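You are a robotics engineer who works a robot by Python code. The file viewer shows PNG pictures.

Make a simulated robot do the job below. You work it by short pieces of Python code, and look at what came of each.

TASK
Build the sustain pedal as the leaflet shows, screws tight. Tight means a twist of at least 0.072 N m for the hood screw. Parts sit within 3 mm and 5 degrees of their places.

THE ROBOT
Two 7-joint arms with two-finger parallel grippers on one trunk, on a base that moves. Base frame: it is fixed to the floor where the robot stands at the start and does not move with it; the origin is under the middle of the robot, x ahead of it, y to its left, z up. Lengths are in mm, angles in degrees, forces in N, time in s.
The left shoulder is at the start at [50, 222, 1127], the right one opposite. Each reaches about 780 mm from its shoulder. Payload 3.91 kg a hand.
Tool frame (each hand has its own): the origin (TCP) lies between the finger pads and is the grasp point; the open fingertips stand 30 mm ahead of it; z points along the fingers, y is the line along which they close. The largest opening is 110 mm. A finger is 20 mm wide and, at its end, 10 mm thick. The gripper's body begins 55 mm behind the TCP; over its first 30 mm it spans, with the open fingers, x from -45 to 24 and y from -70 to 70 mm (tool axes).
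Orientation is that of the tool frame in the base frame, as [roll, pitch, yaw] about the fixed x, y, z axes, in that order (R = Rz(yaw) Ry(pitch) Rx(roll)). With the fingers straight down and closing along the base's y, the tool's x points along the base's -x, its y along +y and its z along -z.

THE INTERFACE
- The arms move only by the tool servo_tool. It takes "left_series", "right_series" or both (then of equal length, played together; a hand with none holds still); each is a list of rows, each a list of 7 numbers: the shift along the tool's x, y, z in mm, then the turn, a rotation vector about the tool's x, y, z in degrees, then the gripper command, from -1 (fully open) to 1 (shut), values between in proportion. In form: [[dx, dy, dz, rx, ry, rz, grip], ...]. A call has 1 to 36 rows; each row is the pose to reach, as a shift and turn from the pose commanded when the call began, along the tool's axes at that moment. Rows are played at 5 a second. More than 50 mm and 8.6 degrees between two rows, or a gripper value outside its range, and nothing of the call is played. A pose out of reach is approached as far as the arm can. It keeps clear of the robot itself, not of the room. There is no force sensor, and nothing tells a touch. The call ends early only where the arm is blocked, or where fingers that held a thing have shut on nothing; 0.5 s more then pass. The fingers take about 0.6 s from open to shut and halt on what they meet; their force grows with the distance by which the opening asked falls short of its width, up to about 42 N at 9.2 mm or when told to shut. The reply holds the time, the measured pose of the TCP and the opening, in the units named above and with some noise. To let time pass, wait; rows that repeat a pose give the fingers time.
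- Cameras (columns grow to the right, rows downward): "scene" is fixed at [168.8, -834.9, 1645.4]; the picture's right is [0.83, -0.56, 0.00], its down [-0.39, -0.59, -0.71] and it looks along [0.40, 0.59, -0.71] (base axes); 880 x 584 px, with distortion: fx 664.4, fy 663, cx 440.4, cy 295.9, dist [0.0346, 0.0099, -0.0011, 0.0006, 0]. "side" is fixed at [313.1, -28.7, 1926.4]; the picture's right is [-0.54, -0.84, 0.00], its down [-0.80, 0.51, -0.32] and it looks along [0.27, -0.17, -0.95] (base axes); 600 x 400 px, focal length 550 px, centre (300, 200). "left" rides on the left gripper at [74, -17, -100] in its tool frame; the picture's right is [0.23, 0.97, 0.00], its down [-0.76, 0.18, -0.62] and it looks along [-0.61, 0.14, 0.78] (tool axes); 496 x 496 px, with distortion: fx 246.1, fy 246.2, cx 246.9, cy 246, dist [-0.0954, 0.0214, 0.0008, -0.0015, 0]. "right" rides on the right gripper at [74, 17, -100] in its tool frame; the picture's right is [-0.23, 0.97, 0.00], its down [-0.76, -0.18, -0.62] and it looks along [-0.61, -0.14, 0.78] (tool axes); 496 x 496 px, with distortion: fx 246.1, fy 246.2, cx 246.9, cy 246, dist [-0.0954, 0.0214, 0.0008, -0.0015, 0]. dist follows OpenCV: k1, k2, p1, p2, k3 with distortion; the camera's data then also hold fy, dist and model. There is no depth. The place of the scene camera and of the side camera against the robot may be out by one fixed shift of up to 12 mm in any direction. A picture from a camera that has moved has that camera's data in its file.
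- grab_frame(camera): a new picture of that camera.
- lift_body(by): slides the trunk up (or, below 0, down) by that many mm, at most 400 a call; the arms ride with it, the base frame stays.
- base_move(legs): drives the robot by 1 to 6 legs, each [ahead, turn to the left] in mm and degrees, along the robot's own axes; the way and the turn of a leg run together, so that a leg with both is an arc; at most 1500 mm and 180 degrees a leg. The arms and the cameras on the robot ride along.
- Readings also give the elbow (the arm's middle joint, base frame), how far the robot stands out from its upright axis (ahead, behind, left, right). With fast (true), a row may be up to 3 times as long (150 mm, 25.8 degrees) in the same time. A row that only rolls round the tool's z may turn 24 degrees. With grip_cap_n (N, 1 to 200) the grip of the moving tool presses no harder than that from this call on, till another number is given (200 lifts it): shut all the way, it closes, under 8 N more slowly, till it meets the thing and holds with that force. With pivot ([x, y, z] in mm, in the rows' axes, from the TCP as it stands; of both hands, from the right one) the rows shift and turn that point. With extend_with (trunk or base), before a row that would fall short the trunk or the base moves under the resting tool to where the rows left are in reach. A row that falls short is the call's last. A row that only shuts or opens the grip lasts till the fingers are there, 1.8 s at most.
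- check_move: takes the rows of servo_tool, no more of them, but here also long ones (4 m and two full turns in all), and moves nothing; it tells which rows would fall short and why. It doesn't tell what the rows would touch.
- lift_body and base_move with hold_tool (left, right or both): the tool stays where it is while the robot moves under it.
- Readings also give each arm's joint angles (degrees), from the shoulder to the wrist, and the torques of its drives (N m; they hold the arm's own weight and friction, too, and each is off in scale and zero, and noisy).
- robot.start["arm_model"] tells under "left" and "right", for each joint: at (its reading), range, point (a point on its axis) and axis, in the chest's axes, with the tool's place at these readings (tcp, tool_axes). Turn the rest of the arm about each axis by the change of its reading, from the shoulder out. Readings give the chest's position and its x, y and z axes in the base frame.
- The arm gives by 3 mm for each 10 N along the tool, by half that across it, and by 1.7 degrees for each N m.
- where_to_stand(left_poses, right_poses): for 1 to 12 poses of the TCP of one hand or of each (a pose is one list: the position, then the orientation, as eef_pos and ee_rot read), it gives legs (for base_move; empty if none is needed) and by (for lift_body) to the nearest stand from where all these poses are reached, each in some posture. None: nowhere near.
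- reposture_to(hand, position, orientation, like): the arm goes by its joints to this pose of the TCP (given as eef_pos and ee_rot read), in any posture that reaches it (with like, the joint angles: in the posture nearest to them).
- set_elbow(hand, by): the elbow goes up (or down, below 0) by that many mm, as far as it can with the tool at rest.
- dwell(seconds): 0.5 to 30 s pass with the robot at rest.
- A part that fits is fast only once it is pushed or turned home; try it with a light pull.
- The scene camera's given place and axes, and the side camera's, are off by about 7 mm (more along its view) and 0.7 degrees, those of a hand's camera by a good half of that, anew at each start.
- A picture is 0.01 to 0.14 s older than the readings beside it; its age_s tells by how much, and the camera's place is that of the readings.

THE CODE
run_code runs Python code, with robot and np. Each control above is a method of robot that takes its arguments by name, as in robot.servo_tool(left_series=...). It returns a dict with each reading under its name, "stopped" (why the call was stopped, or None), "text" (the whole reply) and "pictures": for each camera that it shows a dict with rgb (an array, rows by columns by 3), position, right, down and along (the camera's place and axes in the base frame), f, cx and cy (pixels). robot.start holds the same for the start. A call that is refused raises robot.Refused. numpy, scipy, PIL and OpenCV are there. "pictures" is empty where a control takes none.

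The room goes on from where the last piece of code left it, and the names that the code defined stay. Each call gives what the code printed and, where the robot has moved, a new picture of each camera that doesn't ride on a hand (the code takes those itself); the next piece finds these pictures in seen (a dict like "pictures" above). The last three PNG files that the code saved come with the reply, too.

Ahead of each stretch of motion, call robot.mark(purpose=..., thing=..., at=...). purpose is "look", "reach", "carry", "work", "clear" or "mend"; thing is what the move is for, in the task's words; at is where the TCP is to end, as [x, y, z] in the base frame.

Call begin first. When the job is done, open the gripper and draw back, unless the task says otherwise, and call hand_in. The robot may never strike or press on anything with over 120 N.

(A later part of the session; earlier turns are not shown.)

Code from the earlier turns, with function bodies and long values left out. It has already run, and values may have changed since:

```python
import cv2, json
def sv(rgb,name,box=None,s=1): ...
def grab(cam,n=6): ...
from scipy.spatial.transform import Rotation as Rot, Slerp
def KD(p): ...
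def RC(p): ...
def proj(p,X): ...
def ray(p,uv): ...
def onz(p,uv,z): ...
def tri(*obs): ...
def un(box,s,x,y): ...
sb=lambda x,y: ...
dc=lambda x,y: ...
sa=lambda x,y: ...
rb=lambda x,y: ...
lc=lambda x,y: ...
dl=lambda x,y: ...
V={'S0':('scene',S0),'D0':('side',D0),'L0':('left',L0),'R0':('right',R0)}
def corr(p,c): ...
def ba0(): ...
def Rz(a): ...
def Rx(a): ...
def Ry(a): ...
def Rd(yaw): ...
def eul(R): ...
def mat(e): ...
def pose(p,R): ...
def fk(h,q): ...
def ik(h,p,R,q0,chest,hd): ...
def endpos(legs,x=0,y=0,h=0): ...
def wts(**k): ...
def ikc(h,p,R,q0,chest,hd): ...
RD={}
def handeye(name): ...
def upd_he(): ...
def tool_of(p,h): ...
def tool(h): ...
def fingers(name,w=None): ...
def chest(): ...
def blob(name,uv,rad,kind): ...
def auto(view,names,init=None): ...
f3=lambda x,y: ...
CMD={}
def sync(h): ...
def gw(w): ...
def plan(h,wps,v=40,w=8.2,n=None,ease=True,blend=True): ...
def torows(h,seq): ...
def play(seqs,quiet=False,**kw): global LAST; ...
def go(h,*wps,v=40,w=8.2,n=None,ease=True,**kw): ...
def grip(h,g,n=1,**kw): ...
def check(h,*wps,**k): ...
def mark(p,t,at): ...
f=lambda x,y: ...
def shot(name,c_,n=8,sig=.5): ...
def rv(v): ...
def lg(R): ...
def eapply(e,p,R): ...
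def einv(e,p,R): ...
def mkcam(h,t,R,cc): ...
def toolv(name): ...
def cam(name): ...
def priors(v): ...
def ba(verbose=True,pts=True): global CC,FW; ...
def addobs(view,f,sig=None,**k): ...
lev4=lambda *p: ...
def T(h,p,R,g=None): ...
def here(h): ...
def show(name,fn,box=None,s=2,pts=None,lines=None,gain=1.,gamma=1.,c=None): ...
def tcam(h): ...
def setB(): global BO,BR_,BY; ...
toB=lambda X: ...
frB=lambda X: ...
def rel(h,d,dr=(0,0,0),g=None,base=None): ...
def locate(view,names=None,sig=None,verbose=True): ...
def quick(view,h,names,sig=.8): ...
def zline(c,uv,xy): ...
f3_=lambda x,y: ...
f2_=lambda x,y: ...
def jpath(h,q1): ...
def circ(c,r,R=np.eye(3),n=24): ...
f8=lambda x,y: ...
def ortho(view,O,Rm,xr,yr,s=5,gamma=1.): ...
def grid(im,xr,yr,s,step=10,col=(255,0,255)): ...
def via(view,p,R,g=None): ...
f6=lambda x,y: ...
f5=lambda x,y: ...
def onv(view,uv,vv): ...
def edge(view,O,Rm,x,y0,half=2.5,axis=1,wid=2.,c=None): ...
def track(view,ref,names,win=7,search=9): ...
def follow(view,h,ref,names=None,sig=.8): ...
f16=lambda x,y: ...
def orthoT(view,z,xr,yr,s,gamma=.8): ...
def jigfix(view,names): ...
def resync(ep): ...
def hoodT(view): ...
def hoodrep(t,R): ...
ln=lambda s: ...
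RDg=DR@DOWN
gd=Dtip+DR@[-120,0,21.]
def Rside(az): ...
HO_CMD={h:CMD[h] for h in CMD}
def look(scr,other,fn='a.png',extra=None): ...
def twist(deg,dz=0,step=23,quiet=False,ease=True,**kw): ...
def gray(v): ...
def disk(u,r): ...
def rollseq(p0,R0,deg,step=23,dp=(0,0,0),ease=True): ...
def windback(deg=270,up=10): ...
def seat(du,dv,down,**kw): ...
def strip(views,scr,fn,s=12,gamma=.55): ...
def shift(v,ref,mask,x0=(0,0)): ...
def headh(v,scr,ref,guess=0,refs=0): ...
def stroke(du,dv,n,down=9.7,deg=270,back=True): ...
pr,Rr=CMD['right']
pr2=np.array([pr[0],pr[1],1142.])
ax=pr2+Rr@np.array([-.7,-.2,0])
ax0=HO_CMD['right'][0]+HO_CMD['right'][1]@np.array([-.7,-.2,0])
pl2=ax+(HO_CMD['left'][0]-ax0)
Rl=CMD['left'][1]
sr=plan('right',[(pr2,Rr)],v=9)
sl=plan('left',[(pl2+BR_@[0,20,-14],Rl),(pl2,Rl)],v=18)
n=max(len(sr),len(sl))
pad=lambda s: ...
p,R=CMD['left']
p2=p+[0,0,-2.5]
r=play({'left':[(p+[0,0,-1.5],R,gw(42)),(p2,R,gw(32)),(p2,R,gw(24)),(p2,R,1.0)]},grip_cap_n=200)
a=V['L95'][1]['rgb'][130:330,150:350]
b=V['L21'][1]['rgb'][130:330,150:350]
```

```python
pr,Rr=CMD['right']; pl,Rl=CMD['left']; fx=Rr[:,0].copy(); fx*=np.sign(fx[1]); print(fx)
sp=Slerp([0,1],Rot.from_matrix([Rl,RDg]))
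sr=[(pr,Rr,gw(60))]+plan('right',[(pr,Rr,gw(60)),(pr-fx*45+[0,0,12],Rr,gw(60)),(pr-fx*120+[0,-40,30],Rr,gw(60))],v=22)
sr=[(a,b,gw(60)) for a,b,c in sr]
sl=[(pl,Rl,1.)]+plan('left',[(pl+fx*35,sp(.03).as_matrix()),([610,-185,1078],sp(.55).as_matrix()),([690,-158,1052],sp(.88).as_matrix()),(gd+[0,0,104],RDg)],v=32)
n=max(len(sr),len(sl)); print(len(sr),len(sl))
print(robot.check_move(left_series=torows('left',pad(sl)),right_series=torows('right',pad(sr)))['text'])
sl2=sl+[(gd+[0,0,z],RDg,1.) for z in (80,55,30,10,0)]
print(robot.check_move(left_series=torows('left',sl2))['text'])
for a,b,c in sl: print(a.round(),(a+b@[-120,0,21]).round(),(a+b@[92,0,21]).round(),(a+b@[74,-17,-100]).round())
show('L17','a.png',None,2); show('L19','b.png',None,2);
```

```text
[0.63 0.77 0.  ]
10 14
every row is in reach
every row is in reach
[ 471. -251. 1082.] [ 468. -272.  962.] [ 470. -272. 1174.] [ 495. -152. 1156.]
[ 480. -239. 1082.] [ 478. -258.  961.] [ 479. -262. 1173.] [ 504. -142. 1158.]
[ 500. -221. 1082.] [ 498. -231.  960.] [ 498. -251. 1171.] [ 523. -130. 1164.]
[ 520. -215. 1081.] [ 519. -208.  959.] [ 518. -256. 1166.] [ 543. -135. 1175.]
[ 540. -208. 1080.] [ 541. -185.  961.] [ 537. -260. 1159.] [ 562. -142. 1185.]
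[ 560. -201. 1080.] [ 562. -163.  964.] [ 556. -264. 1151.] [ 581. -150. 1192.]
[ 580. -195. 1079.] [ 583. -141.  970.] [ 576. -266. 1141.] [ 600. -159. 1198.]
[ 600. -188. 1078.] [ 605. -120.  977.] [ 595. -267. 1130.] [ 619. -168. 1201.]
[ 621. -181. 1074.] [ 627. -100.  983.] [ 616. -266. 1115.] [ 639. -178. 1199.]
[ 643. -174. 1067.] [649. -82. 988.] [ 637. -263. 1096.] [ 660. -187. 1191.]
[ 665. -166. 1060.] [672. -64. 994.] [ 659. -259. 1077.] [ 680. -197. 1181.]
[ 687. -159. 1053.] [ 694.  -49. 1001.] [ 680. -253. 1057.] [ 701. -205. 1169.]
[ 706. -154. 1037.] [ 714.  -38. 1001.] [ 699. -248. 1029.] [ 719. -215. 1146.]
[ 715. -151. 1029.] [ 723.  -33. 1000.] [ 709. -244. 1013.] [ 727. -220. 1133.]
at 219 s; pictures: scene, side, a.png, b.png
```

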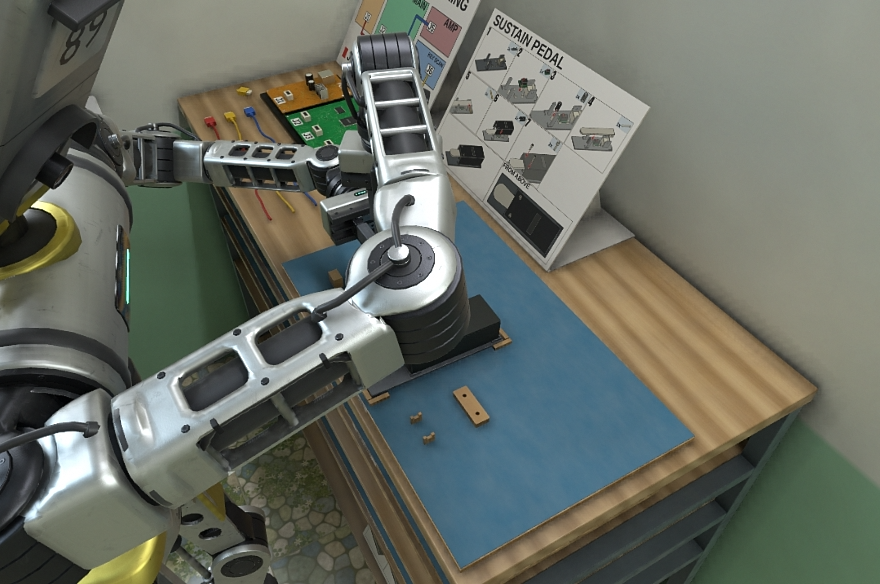

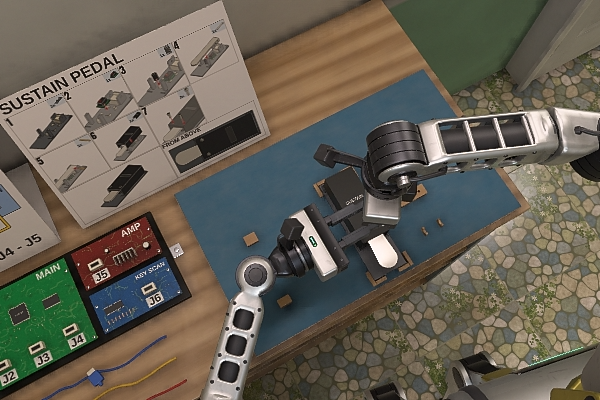

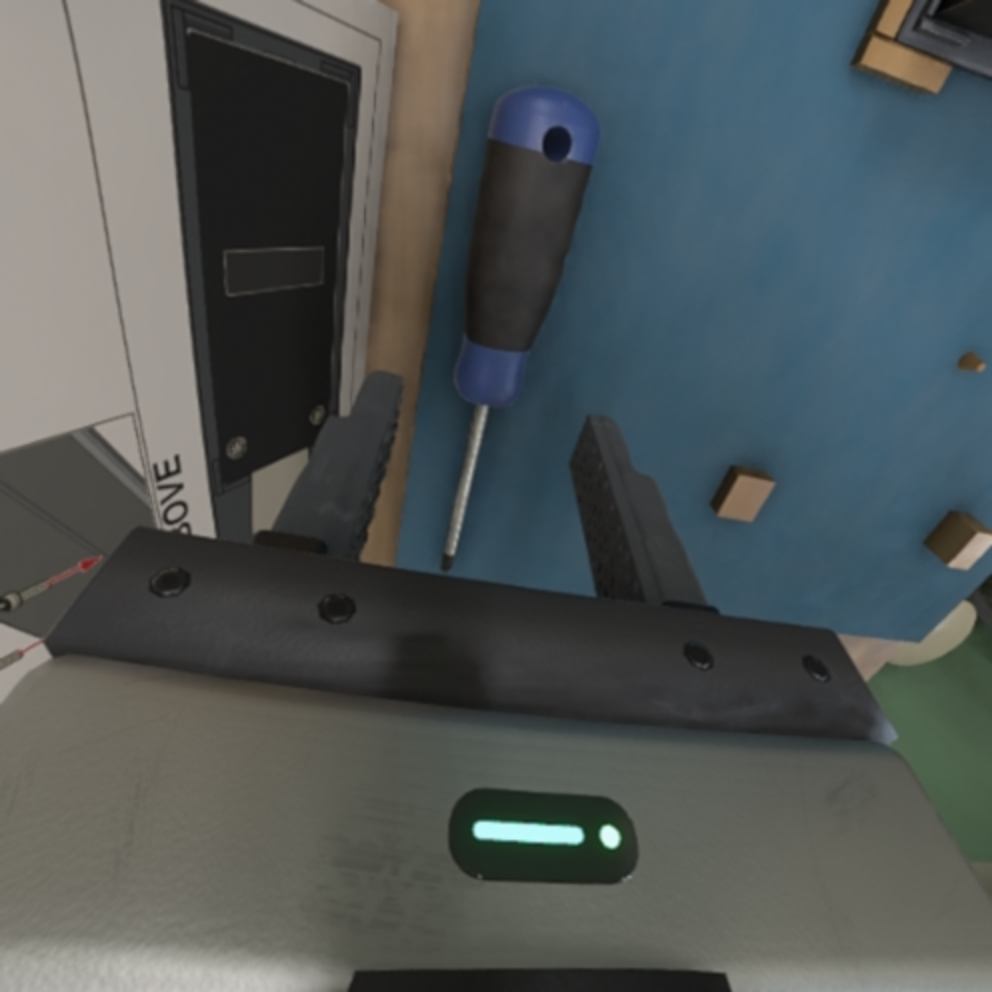

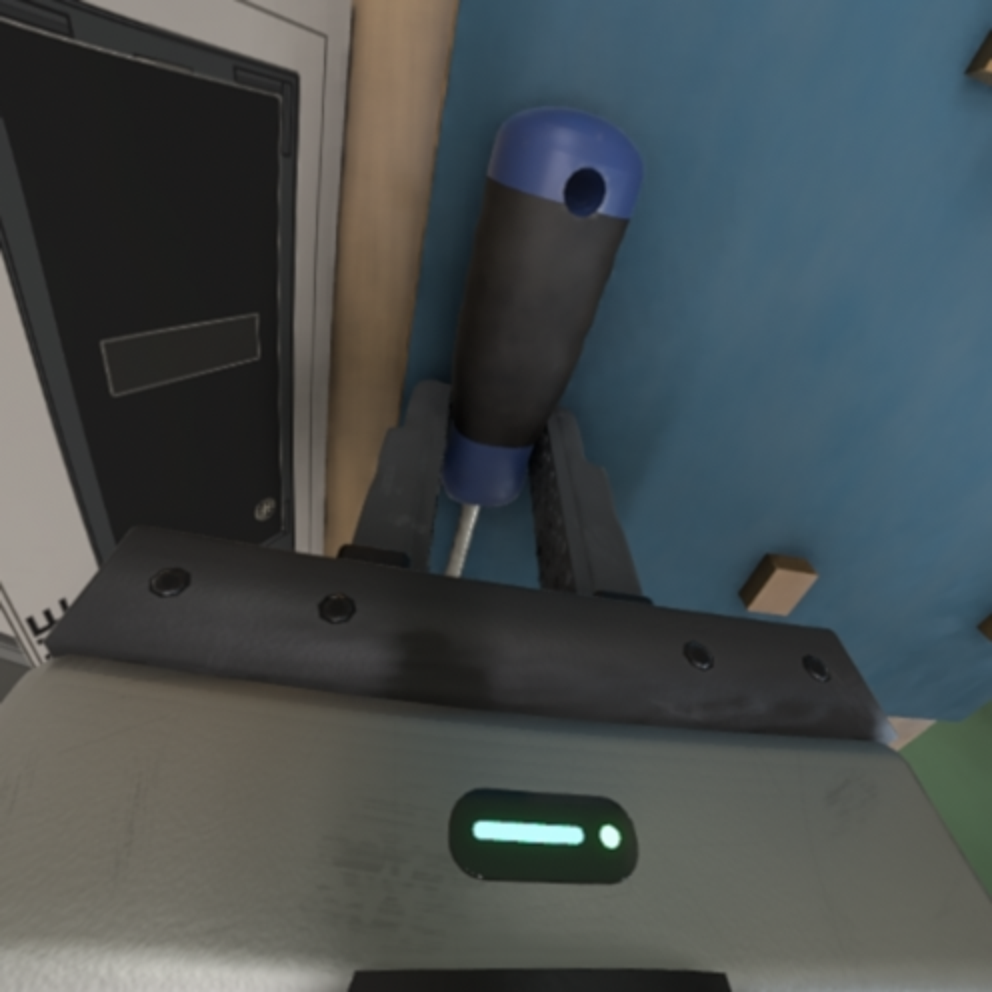

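```python
pr,Rr=CMD['right']; pl,Rl=CMD['left']
ang=lg(Rr.T@HO_CMD['right'][1])[2]; print(ang)
E=np.array([-.3,.2,0])
sr=[(pr,Rr,1.)]+[(pr+Rr@E-R@E,R,1.) for p_,R,g_ in rollseq(pr,Rr,ang)]
sl=[(pl,Rl,gw(40))]*len(sr)
mark('mend','screwdriver (rolled back to the way it lay)',pr)
r=play({'left':sl[:1]})
r=play({'right':sr[1:]})
shot('L96','left')
a=V['L96'][1]['rgb'][30:330,150:350]; b=V['L22'][1]['rgb'][30:330,150:350]
sv(cv2.resize(np.hstack([a,b]).astype(np.uint8),None,fx=2.5,fy=2.5,interpolation=cv2.INTER_CUBIC),'a.png')
```

```text
-125.58186741949135
left t 219.7 pos [ 471.33 -251.2  1083.38] err [ 0.75 -0.46  1.57] rot err [0.08 0.15 0.18] w 40.0 
   q [9.6, 56.5, -21.4, 114.7, 140.7, -46.2, 98.3] tau [9.81, 4.01, 3.59, 1.97, 0.22, 0.07, -0.01]
right t 221.7 pos [ 470.54 -272.27 1142.82] err [ 1.1  -0.02  0.82] rot err [ 0.07 -0.07  0.34] w 29.3 
   q [99.4, -8.6, -81.5, 73.3, -83.3, 99.3, -108.9] tau [10.28, 1.45, 4.59, -1.01, 0.07, 0.0, -0.06]
at 222 s; pictures: scene, side, a.png
```

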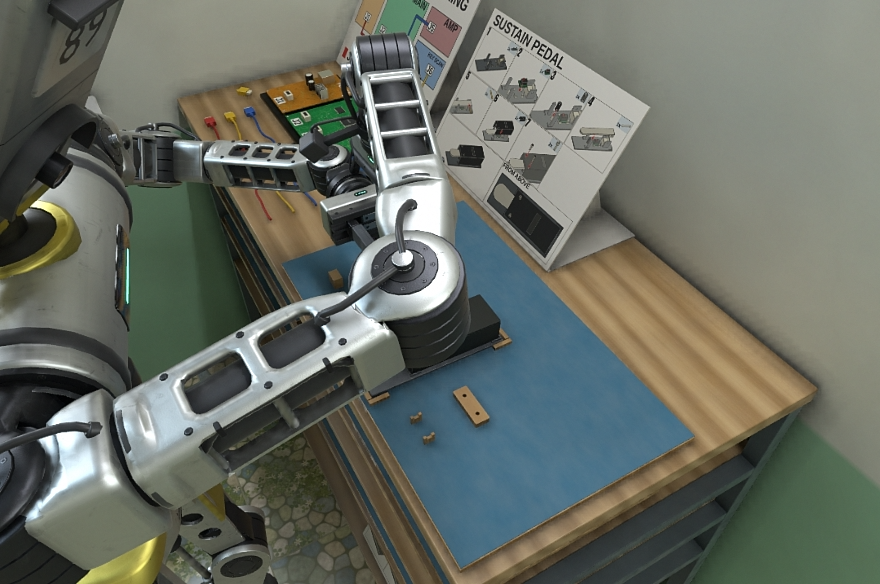

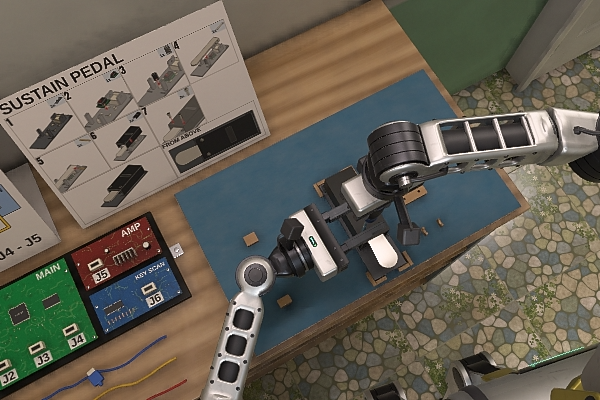

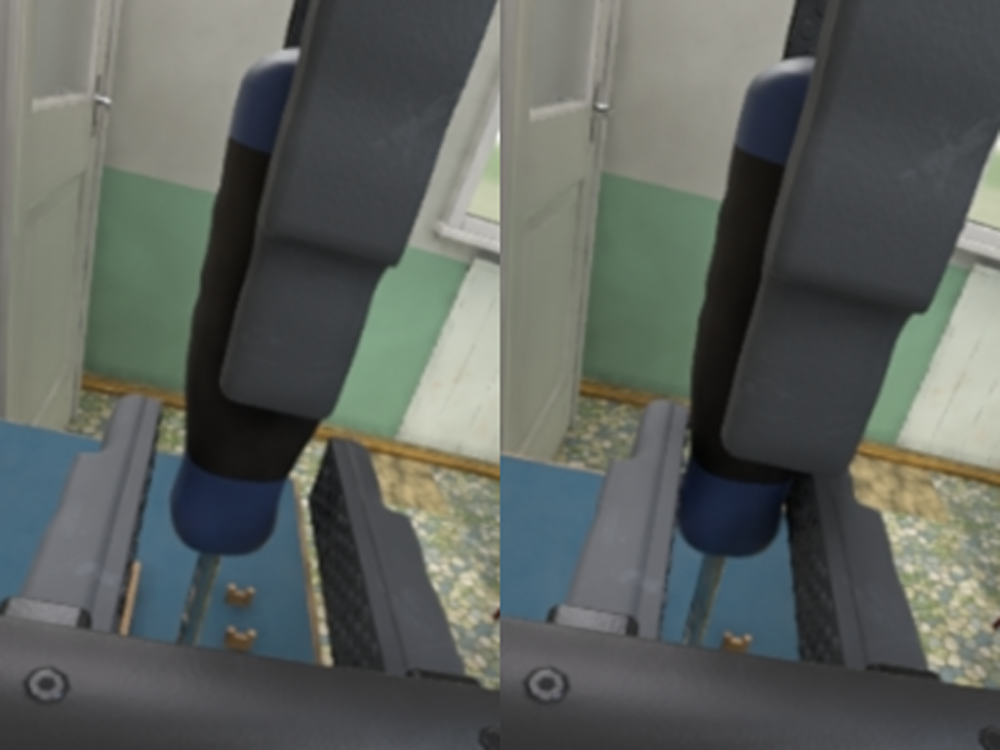

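```python
pl,Rl=CMD['left']; pl=pl+BR_@[.8,0,0]
mark('reach','screwdriver (handed from the right hand to the left)',pl)
r=play({'left':[(pl,Rl,gw(30)),(pl,Rl,1.0)]})
if 24<r['left_width']<29:
    mark('clear','screwdriver',CMD['right'][0])
    r=grip('right',gw(60))
shot('L97','left')
a=V['L97'][1]['rgb'][30:330,150:350]; b=V['L22'][1]['rgb'][30:330,150:350]
sv(cv2.resize(np.hstack([a,b]).astype(np.uint8),None,fx=2.5,fy=2.5,interpolation=cv2.INTER_CUBIC),'a.png')
pr,Rr=CMD['right']; pl,Rl=CMD['left']; fx=BR_[:,0]
sr=plan('right',[(pr-fx*28+[0,0,10],Rr),(pr-fx*55+[0,-30,22],Rr),(pr-fx*70+[0,-110,25],Rr)],v=20)
sl=plan('left',[(pl+fx*35,sp(.02).as_matrix()),([610,-205,1078],sp(.52).as_matrix()),([690,-160,1045],sp(.9).as_matrix()),(gd+[-3,0,75],RDg),(gd+[0,0,25],RDg)],v=32)
n=max(len(sr),len(sl)); print(len(sr),len(sl))
print(robot.check_move(left_series=torows('left',pad(sl)),right_series=torows('right',pad(sr)))['text'])
for (a,b,c),(d_,_,_) in zip(sl,pad(sr)): print(a.round(),(a+b@[-120,0,21]).round(),(a+b@[92,0,21]).round(),d_.round())
```

```text
left t 222.5 pos [ 471.57 -252.06 1084.05] err [ 0.18 -1.26  2.24] rot err [0.03 0.11 0.17] w 26.4 
   q [9.9, 56.3, -21.7, 114.4, 140.6, -46.3, 98.3] tau [10.05, 4.32, 4.01, 2.0, 0.34, -0.1, -0.09]
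right t 223.1 pos [ 470.83 -273.24 1142.84] err [ 1.39 -0.98  0.85] rot err [ 0.02 -0.07  0.28] w 60.3 
   q [99.3, -8.6, -81.5, 73.2, -83.3, 99.3, -108.9] tau [10.46, 1.22, 4.47, -0.61, 0.05, -0.03, -0.01]
9 15
every row is in reach
[ 487. -252. 1082.] [ 484. -271.  962.] [ 486. -274. 1174.] [ 461. -272. 1145.]
[ 513. -250. 1082.] [ 512. -261.  960.] [ 512. -278. 1172.] [ 443. -271. 1152.]
[ 532. -241. 1081.] [ 532. -235.  959.] [ 530. -281. 1166.] [ 430. -282. 1157.]
[ 551. -232. 1080.] [ 552. -210.  960.] [ 548. -284. 1159.] [ 418. -296. 1163.]
[ 570. -223. 1079.] [ 572. -185.  964.] [ 567. -285. 1150.] [ 412. -313. 1165.]
[ 589. -215. 1079.] [ 593. -160.  970.] [ 585. -286. 1140.] [ 408. -331. 1165.]
[ 608. -206. 1078.] [ 613. -137.  977.] [ 603. -285. 1129.] [ 405. -350. 1166.]
[ 628. -195. 1071.] [ 633. -113.  980.] [ 622. -280. 1111.] [ 401. -368. 1167.]
[ 647. -184. 1063.] [653. -91. 985.] [ 641. -274. 1090.] [ 400. -378. 1167.]
[ 666. -173. 1055.] [673. -70. 990.] [ 660. -266. 1070.] [ 400. -378. 1167.]
[ 686. -162. 1047.] [693. -51. 997.] [ 679. -257. 1049.] [ 400. -378. 1167.]
[ 700. -156. 1024.] [708. -41. 986.] [ 694. -250. 1016.] [ 400. -378. 1167.]
[ 712. -151.  996.] [721. -33. 967.] [ 706. -244.  981.] [ 400. -378. 1167.]
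[ 714. -151.  965.] [722. -33. 936.] [ 708. -244.  950.] [ 400. -378. 1167.]
[ 715. -151.  950.] [723. -33. 921.] [ 709. -244.  934.] [ 400. -378. 1167.]
at 223 s; pictures: scene, side, a.png
```

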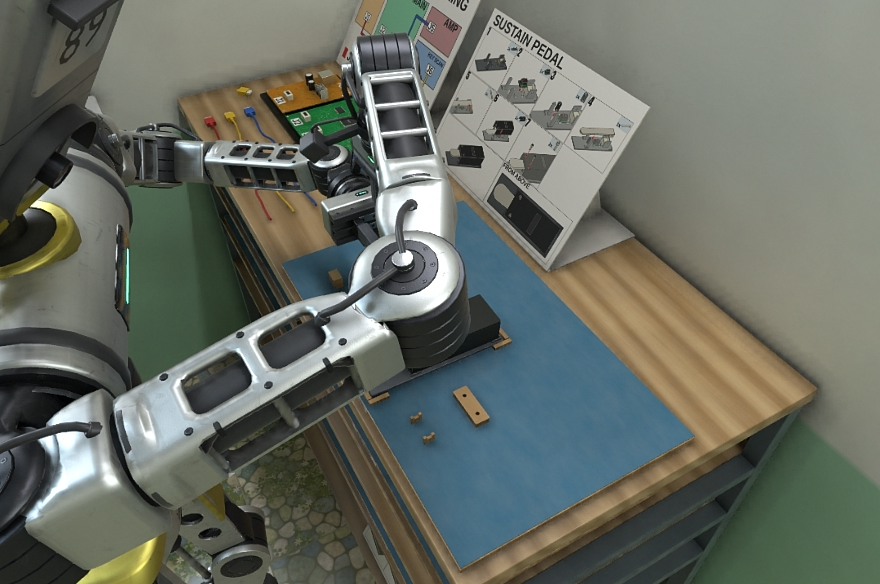

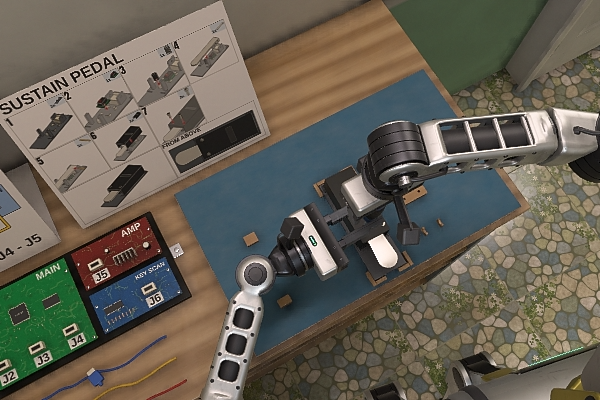

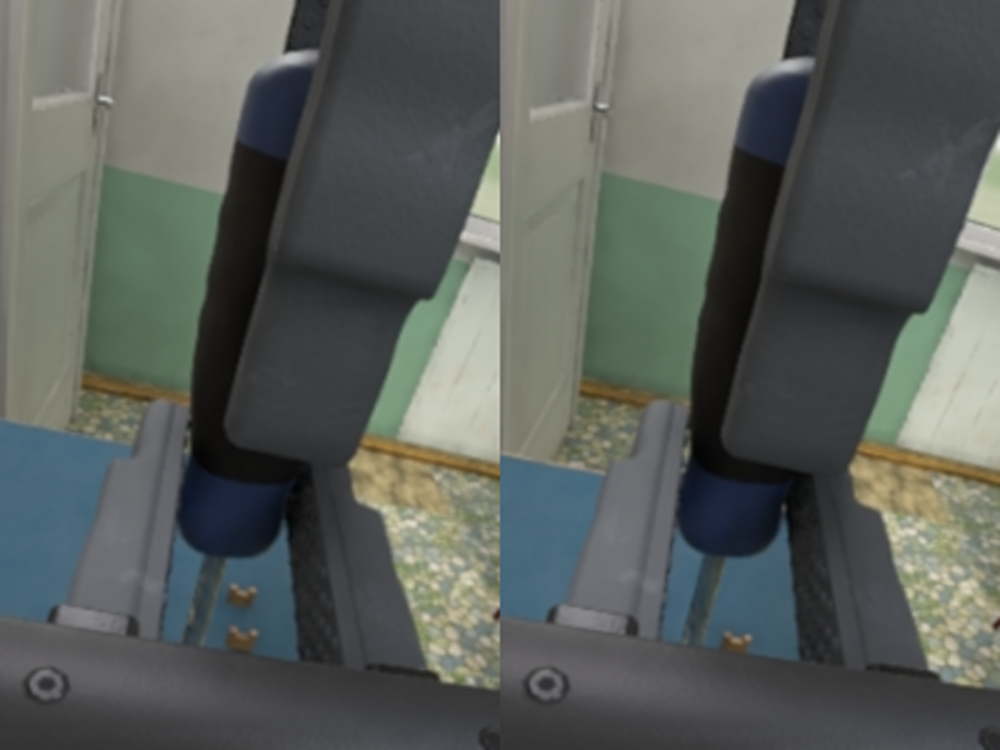

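```python
mark('carry','screwdriver (back to its place on the mat)',gd)
r=play({'left':sl,'right':sr})
shot('L98','left'); shot('R98','right')
sv(np.hstack([V['L98'][1]['rgb'],V['L19'][1]['rgb']]).astype(np.uint8),'a.png'); show('R98','b.png',None,2,gamma=.8);
print(r['left_eef_pos'],r['left_ee_rot'],RD['L19']['left_eef_pos'],RD['L19']['left_ee_rot'])
```

```text
left t 226.6 pos [ 714.78 -149.31  952.03] err [-0.36  2.1   2.53] rot err [0.07 0.02 0.26] w 26.7 
   q [73.1, 29.8, -69.8, 43.6, 75.0, -85.8, 113.1] tau [23.0, 1.02, 3.12, 1.32, -0.1, -0.07, 0.08]
right t 226.6 pos [ 401.   -378.13 1167.33] err [ 1.4  -0.47  0.33] rot err [0.1  0.07 0.33] w 60.3 
   q [103.2, 15.5, -80.0, 103.1, -74.5, 100.0, -101.8] tau [9.42, 1.21, 4.6, -1.66, 0.07, -0.04, -0.04]
[714.8, -151.9, 949.9] [179.8, -3.6, -93.7] [715.8, -151.8, 924.8] [-179.8, -3.8, -94.1]
at 227 s; pictures: scene, side, a.png, b.png
```

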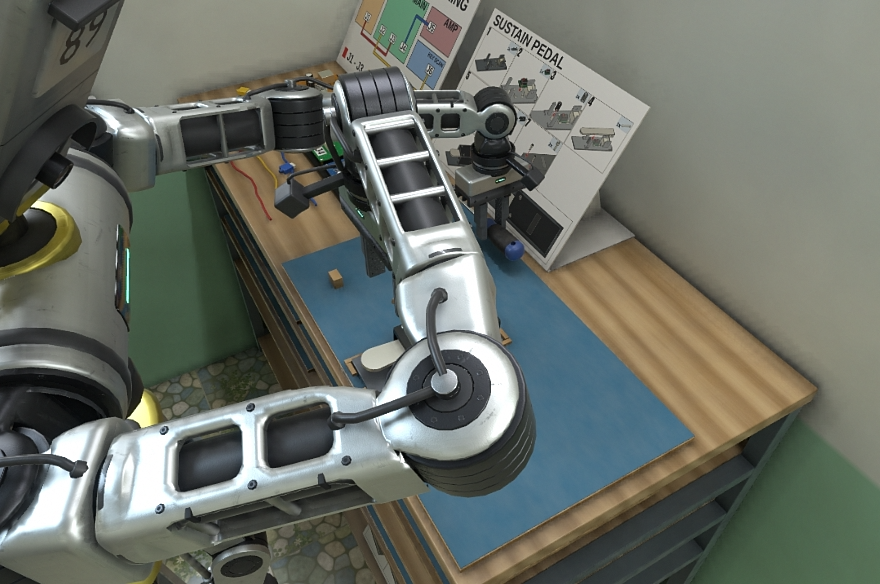

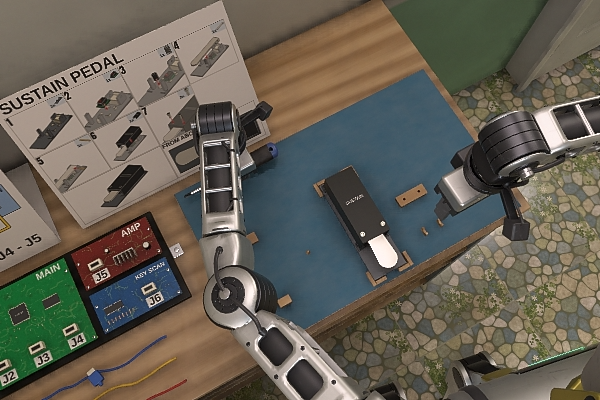

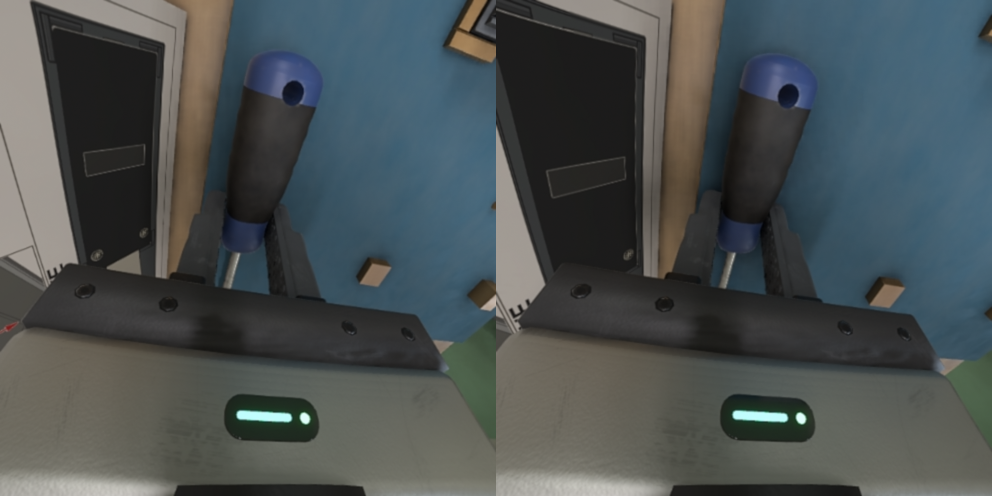

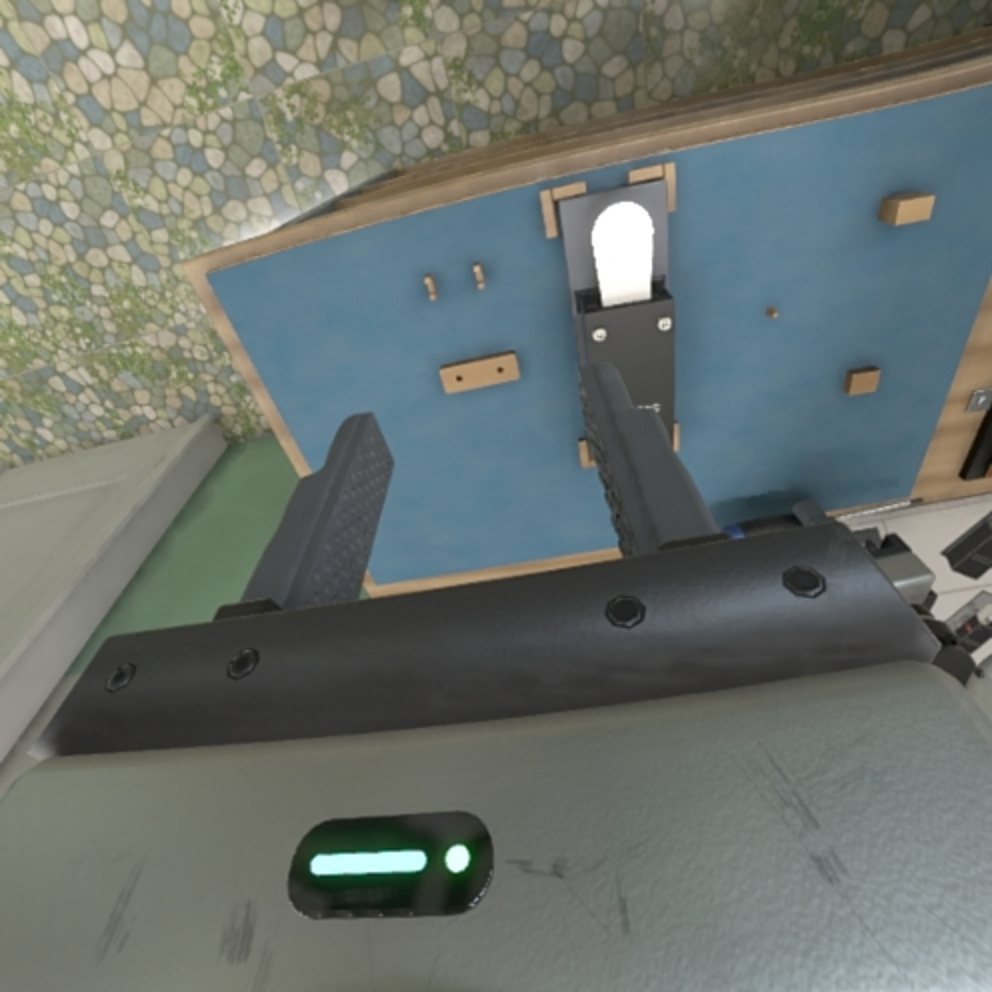

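```python
mark('carry','screwdriver (back to its place on the mat)',gd)
r=play({'left':[(gd+[0,0,z],RDg,1.) for z in (18,9,3,0.5,-.8)]})
shot('L99','left')
sv(np.hstack([V['L99'][1]['rgb'],V['L19'][1]['rgb']]).astype(np.uint8),'a.png')
m=np.zeros((496,496),bool); m[268:315,362:418]=True; print(shift('L99','L19',m))
m=np.zeros((496,496),bool); m[150:205,45:135]=True; print(shift('L99','L19',m))
m=np.zeros((496,496),bool); m[48:115,240:326]=True; print(shift('L99','L19',m),shift('L99','L98',m))
print(r['left_eef_pos'],r['left_ee_rot'])
```

```text
left t 228.0 pos [ 714.95 -150.38  924.14] err [-0.19  1.03  0.44] rot err [0.16 0.07 0.38] w 26.7 
   q [70.8, 28.2, -69.6, 40.5, 74.2, -82.9, 111.5] tau [22.49, 0.67, 2.99, 0.8, -0.11, 0.13, -0.1]
(array([-2.14,  1.04]), np.float64(3.535786329317553))
(array([-3.65,  0.12]), np.float64(2.627454676193378))
(array([ 0.61, -3.  ]), np.float64(3.108661983277151)) (array([-0.02,  0.  ]), np.float64(3.0625403379962415))
[714.2, -151.4, 924.2] [179.8, -3.6, -93.7]
at 228 s; pictures: scene, side, a.png
```

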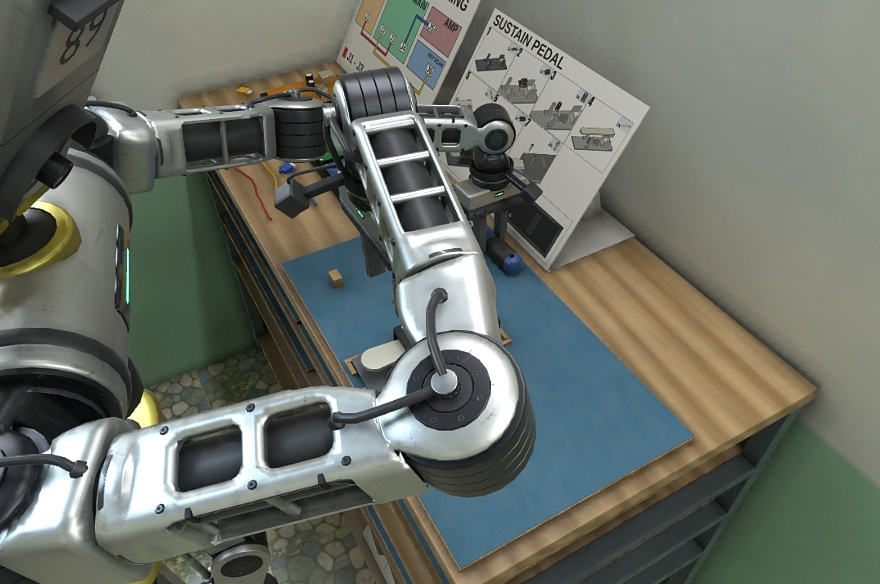

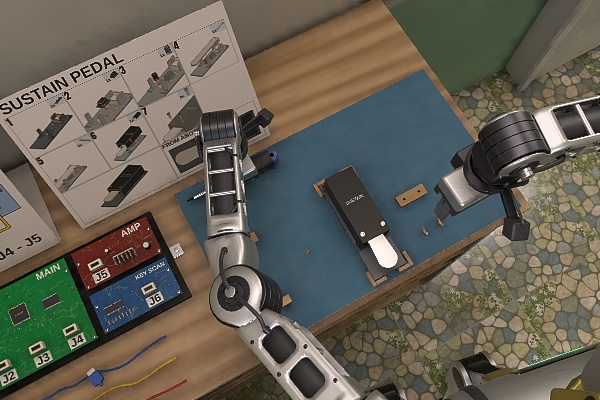

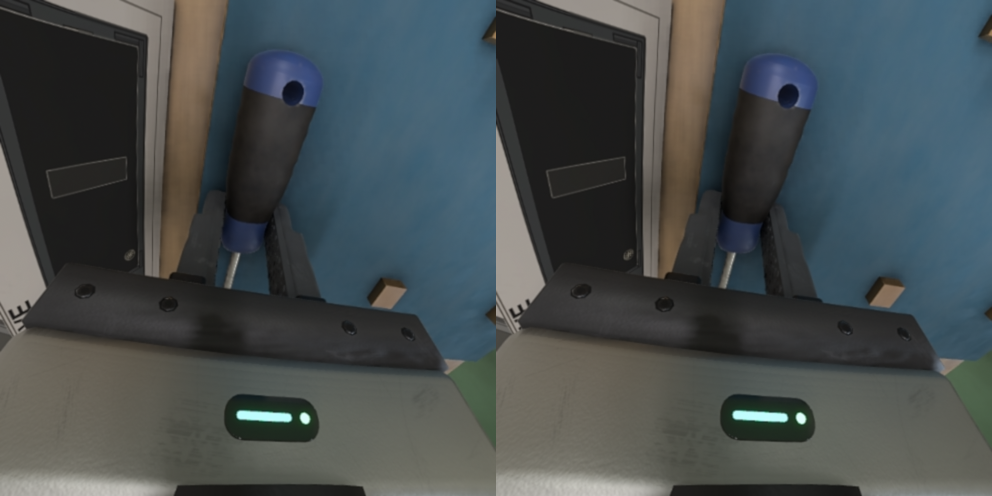

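```python
p=gd+[0,0,-1.8]
mark('clear','screwdriver',p)
r=play({'left':[(p,RDg,gw(20)),(p,RDg,gw(29)),(p+[0,0,.5],RDg,gw(37)),(p+[0,0,2],RDg,gw(48))]})
shot('L100','left')
sv(np.hstack([V['L100'][1]['rgb'],V['L18'][1]['rgb']]).astype(np.uint8),'a.png')
sl=plan('left',[(gd+[-3,0,45],RDg,gw(56)),([680,-135,1030],RDg,gw(70)),([560,-60,1090],RDg,gw(80))],v=32)
print(robot.check_move(left_series=torows('left',sl))['text'])
```

```text
left t 229.6 pos [ 713.76 -151.68  925.43] err [-1.38 -0.28  0.73] rot err [-0.02  0.08  0.28] w 48.4 
   q [70.9, 28.2, -69.6, 40.5, 74.2, -83.0, 111.5] tau [21.72, 1.46, 3.2, 1.19, -0.07, -0.06, 0.06]
every row is in reach
at 230 s; pictures: scene, side, a.png
```

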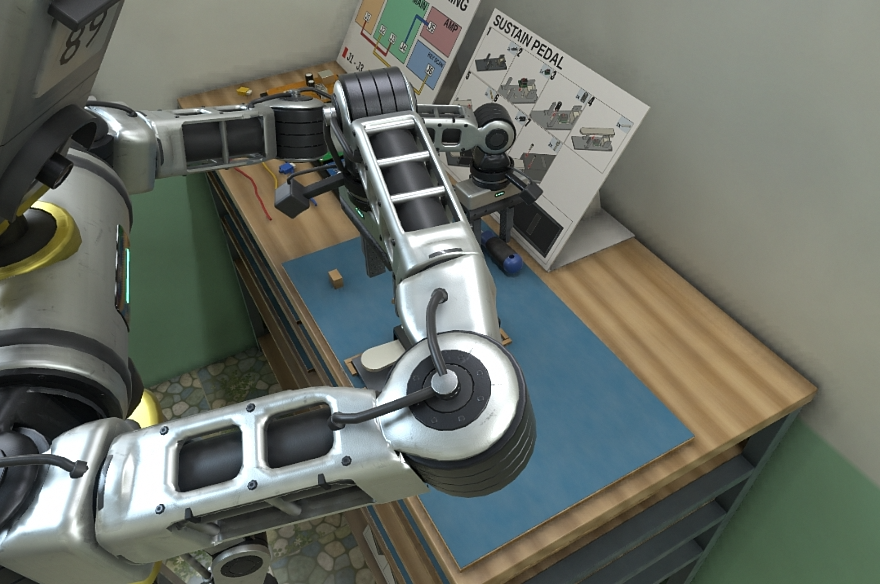

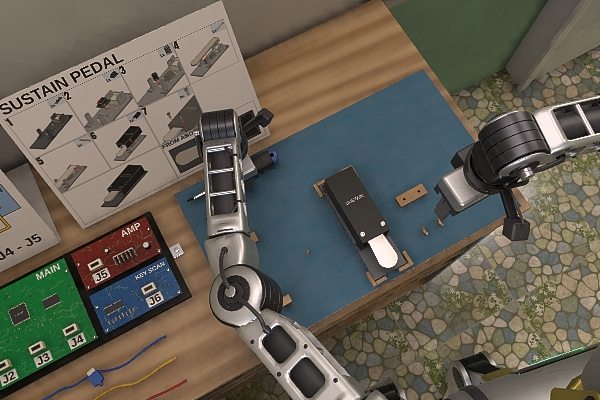

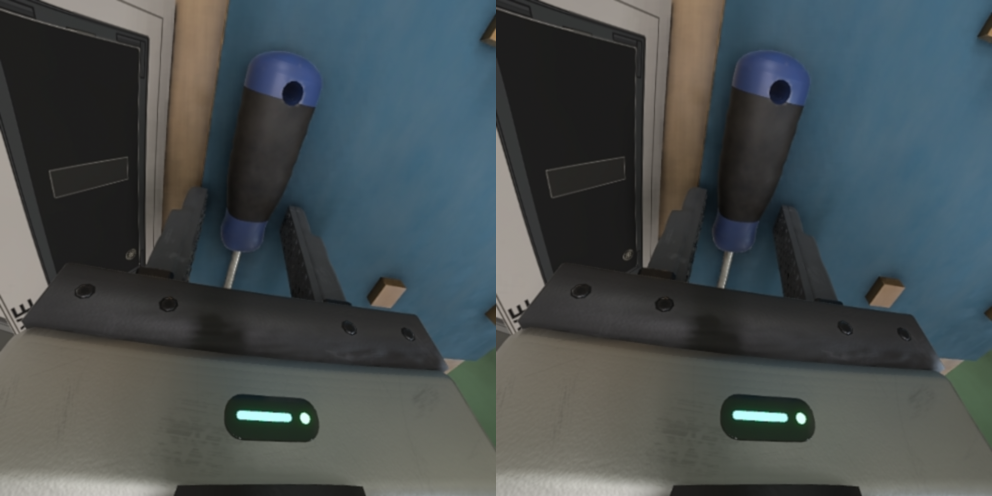

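```python
mark('clear','screwdriver',sl[-1][0])
r=play({'left':sl})
shot('L101','left'); shot('R101','right'); shot('Send','side'); shot('Cend','scene')
show('L101','a.png',None,2,gamma=.8)
s0=robot.start['pictures']['side']['rgb']; s1=V['Send'][1]['rgb']
sv(cv2.resize(np.vstack([s0,s1]).astype(np.uint8),None,fx=1.6,fy=1.6,interpolation=cv2.INTER_CUBIC),'b.png')
show('R101','c.png',(255,70,365,230),6,gamma=.8);
```

```text
left t 232.0 pos [ 558.76  -58.56 1090.15] err [-1.24  1.44  0.15] rot err [-0.04 -0.16  0.48] w 78.5 
   q [72.5, 68.4, -59.2, 102.6, 89.5, -102.7, 134.6] tau [14.31, 1.32, 4.53, -0.32, -0.1, -0.08, -0.08]
at 232 s; pictures: scene, side, a.png, b.png, c.png
```

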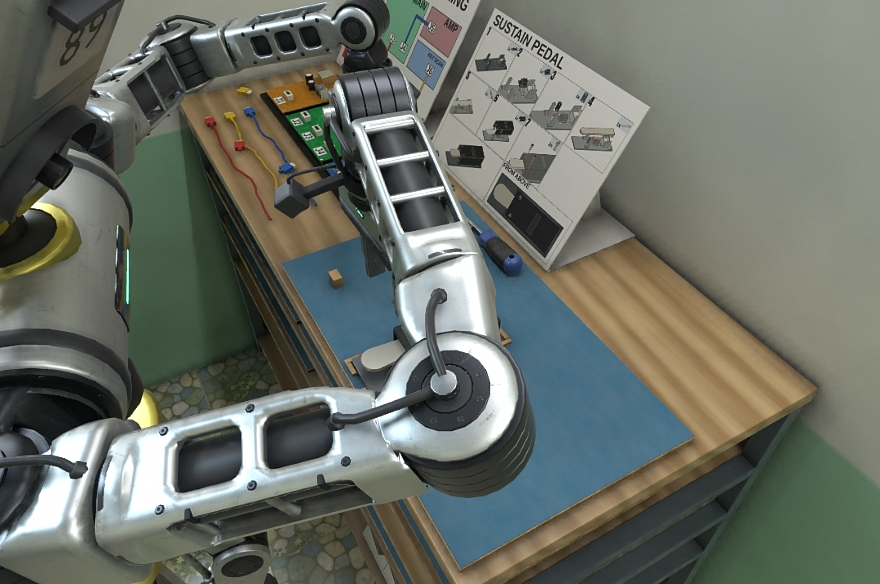

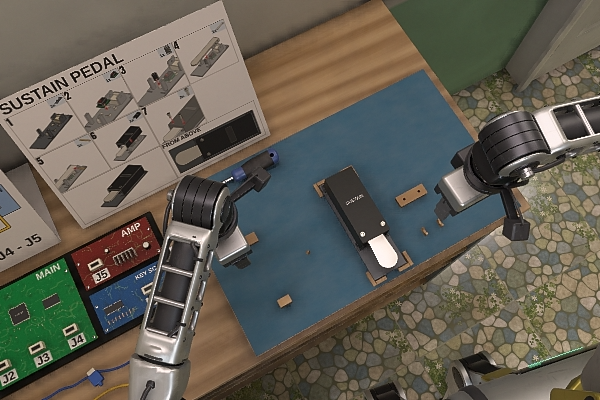

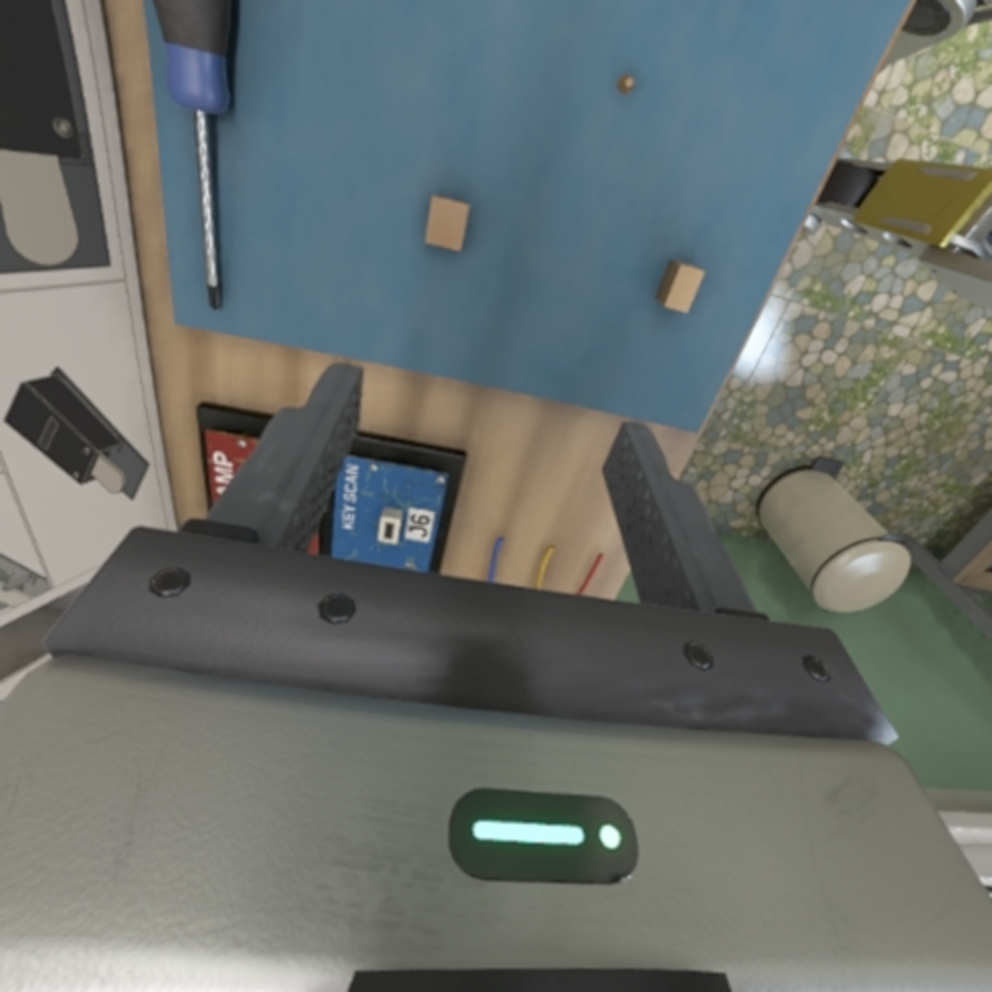

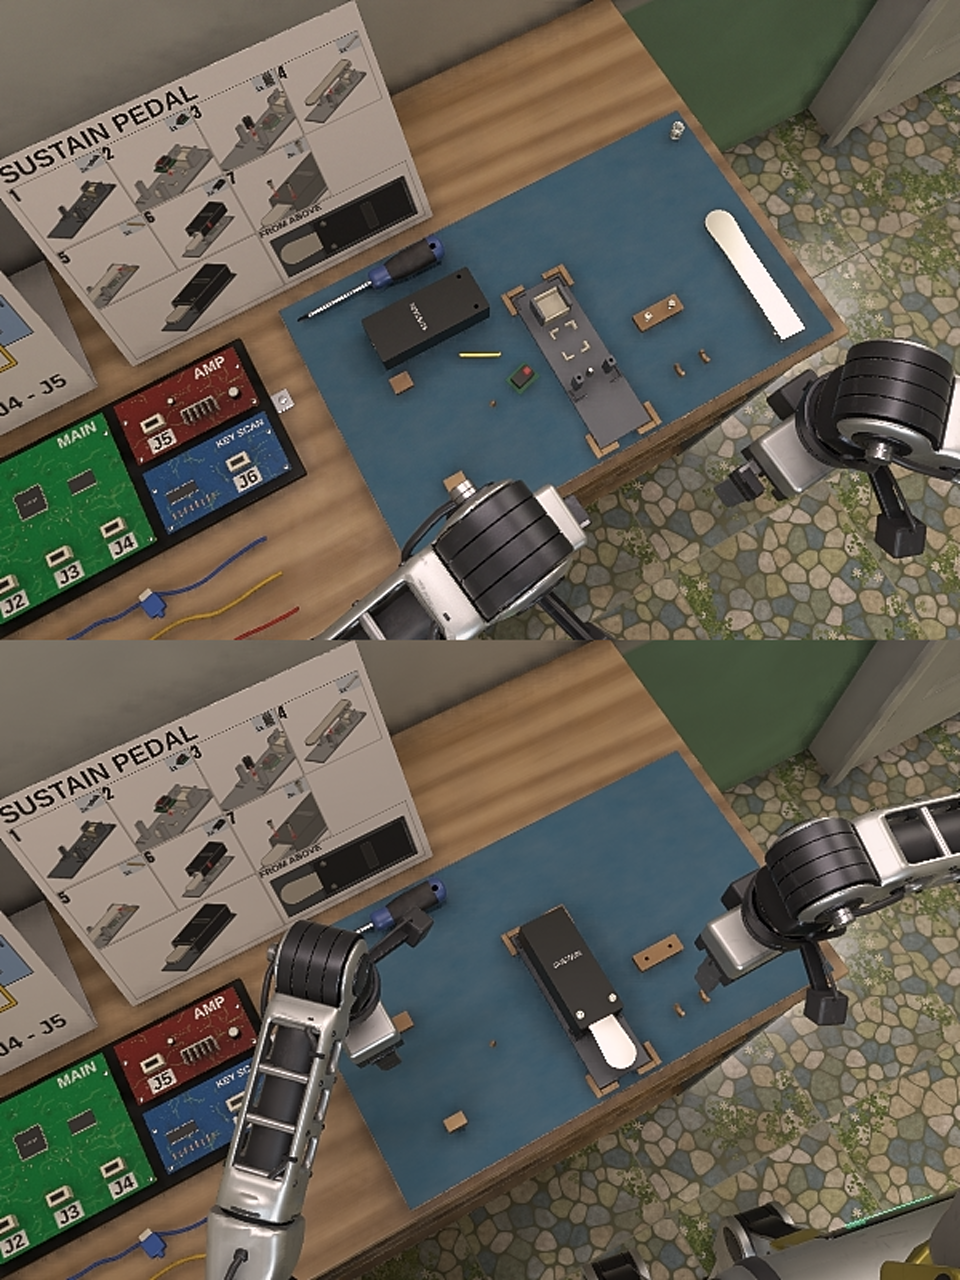

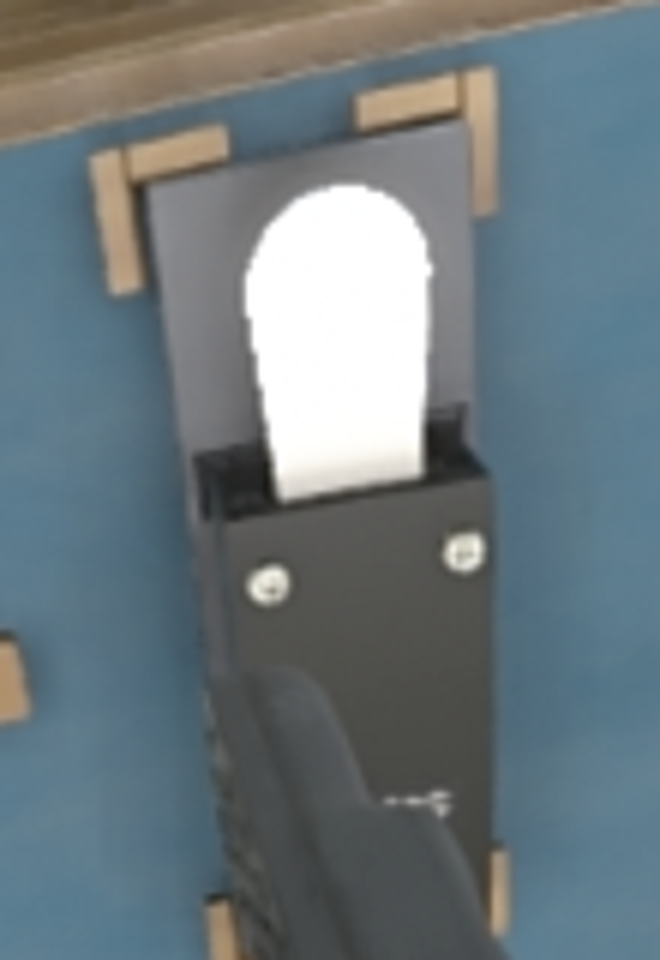

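Request:
hand_in()

```text
Handed in.
```

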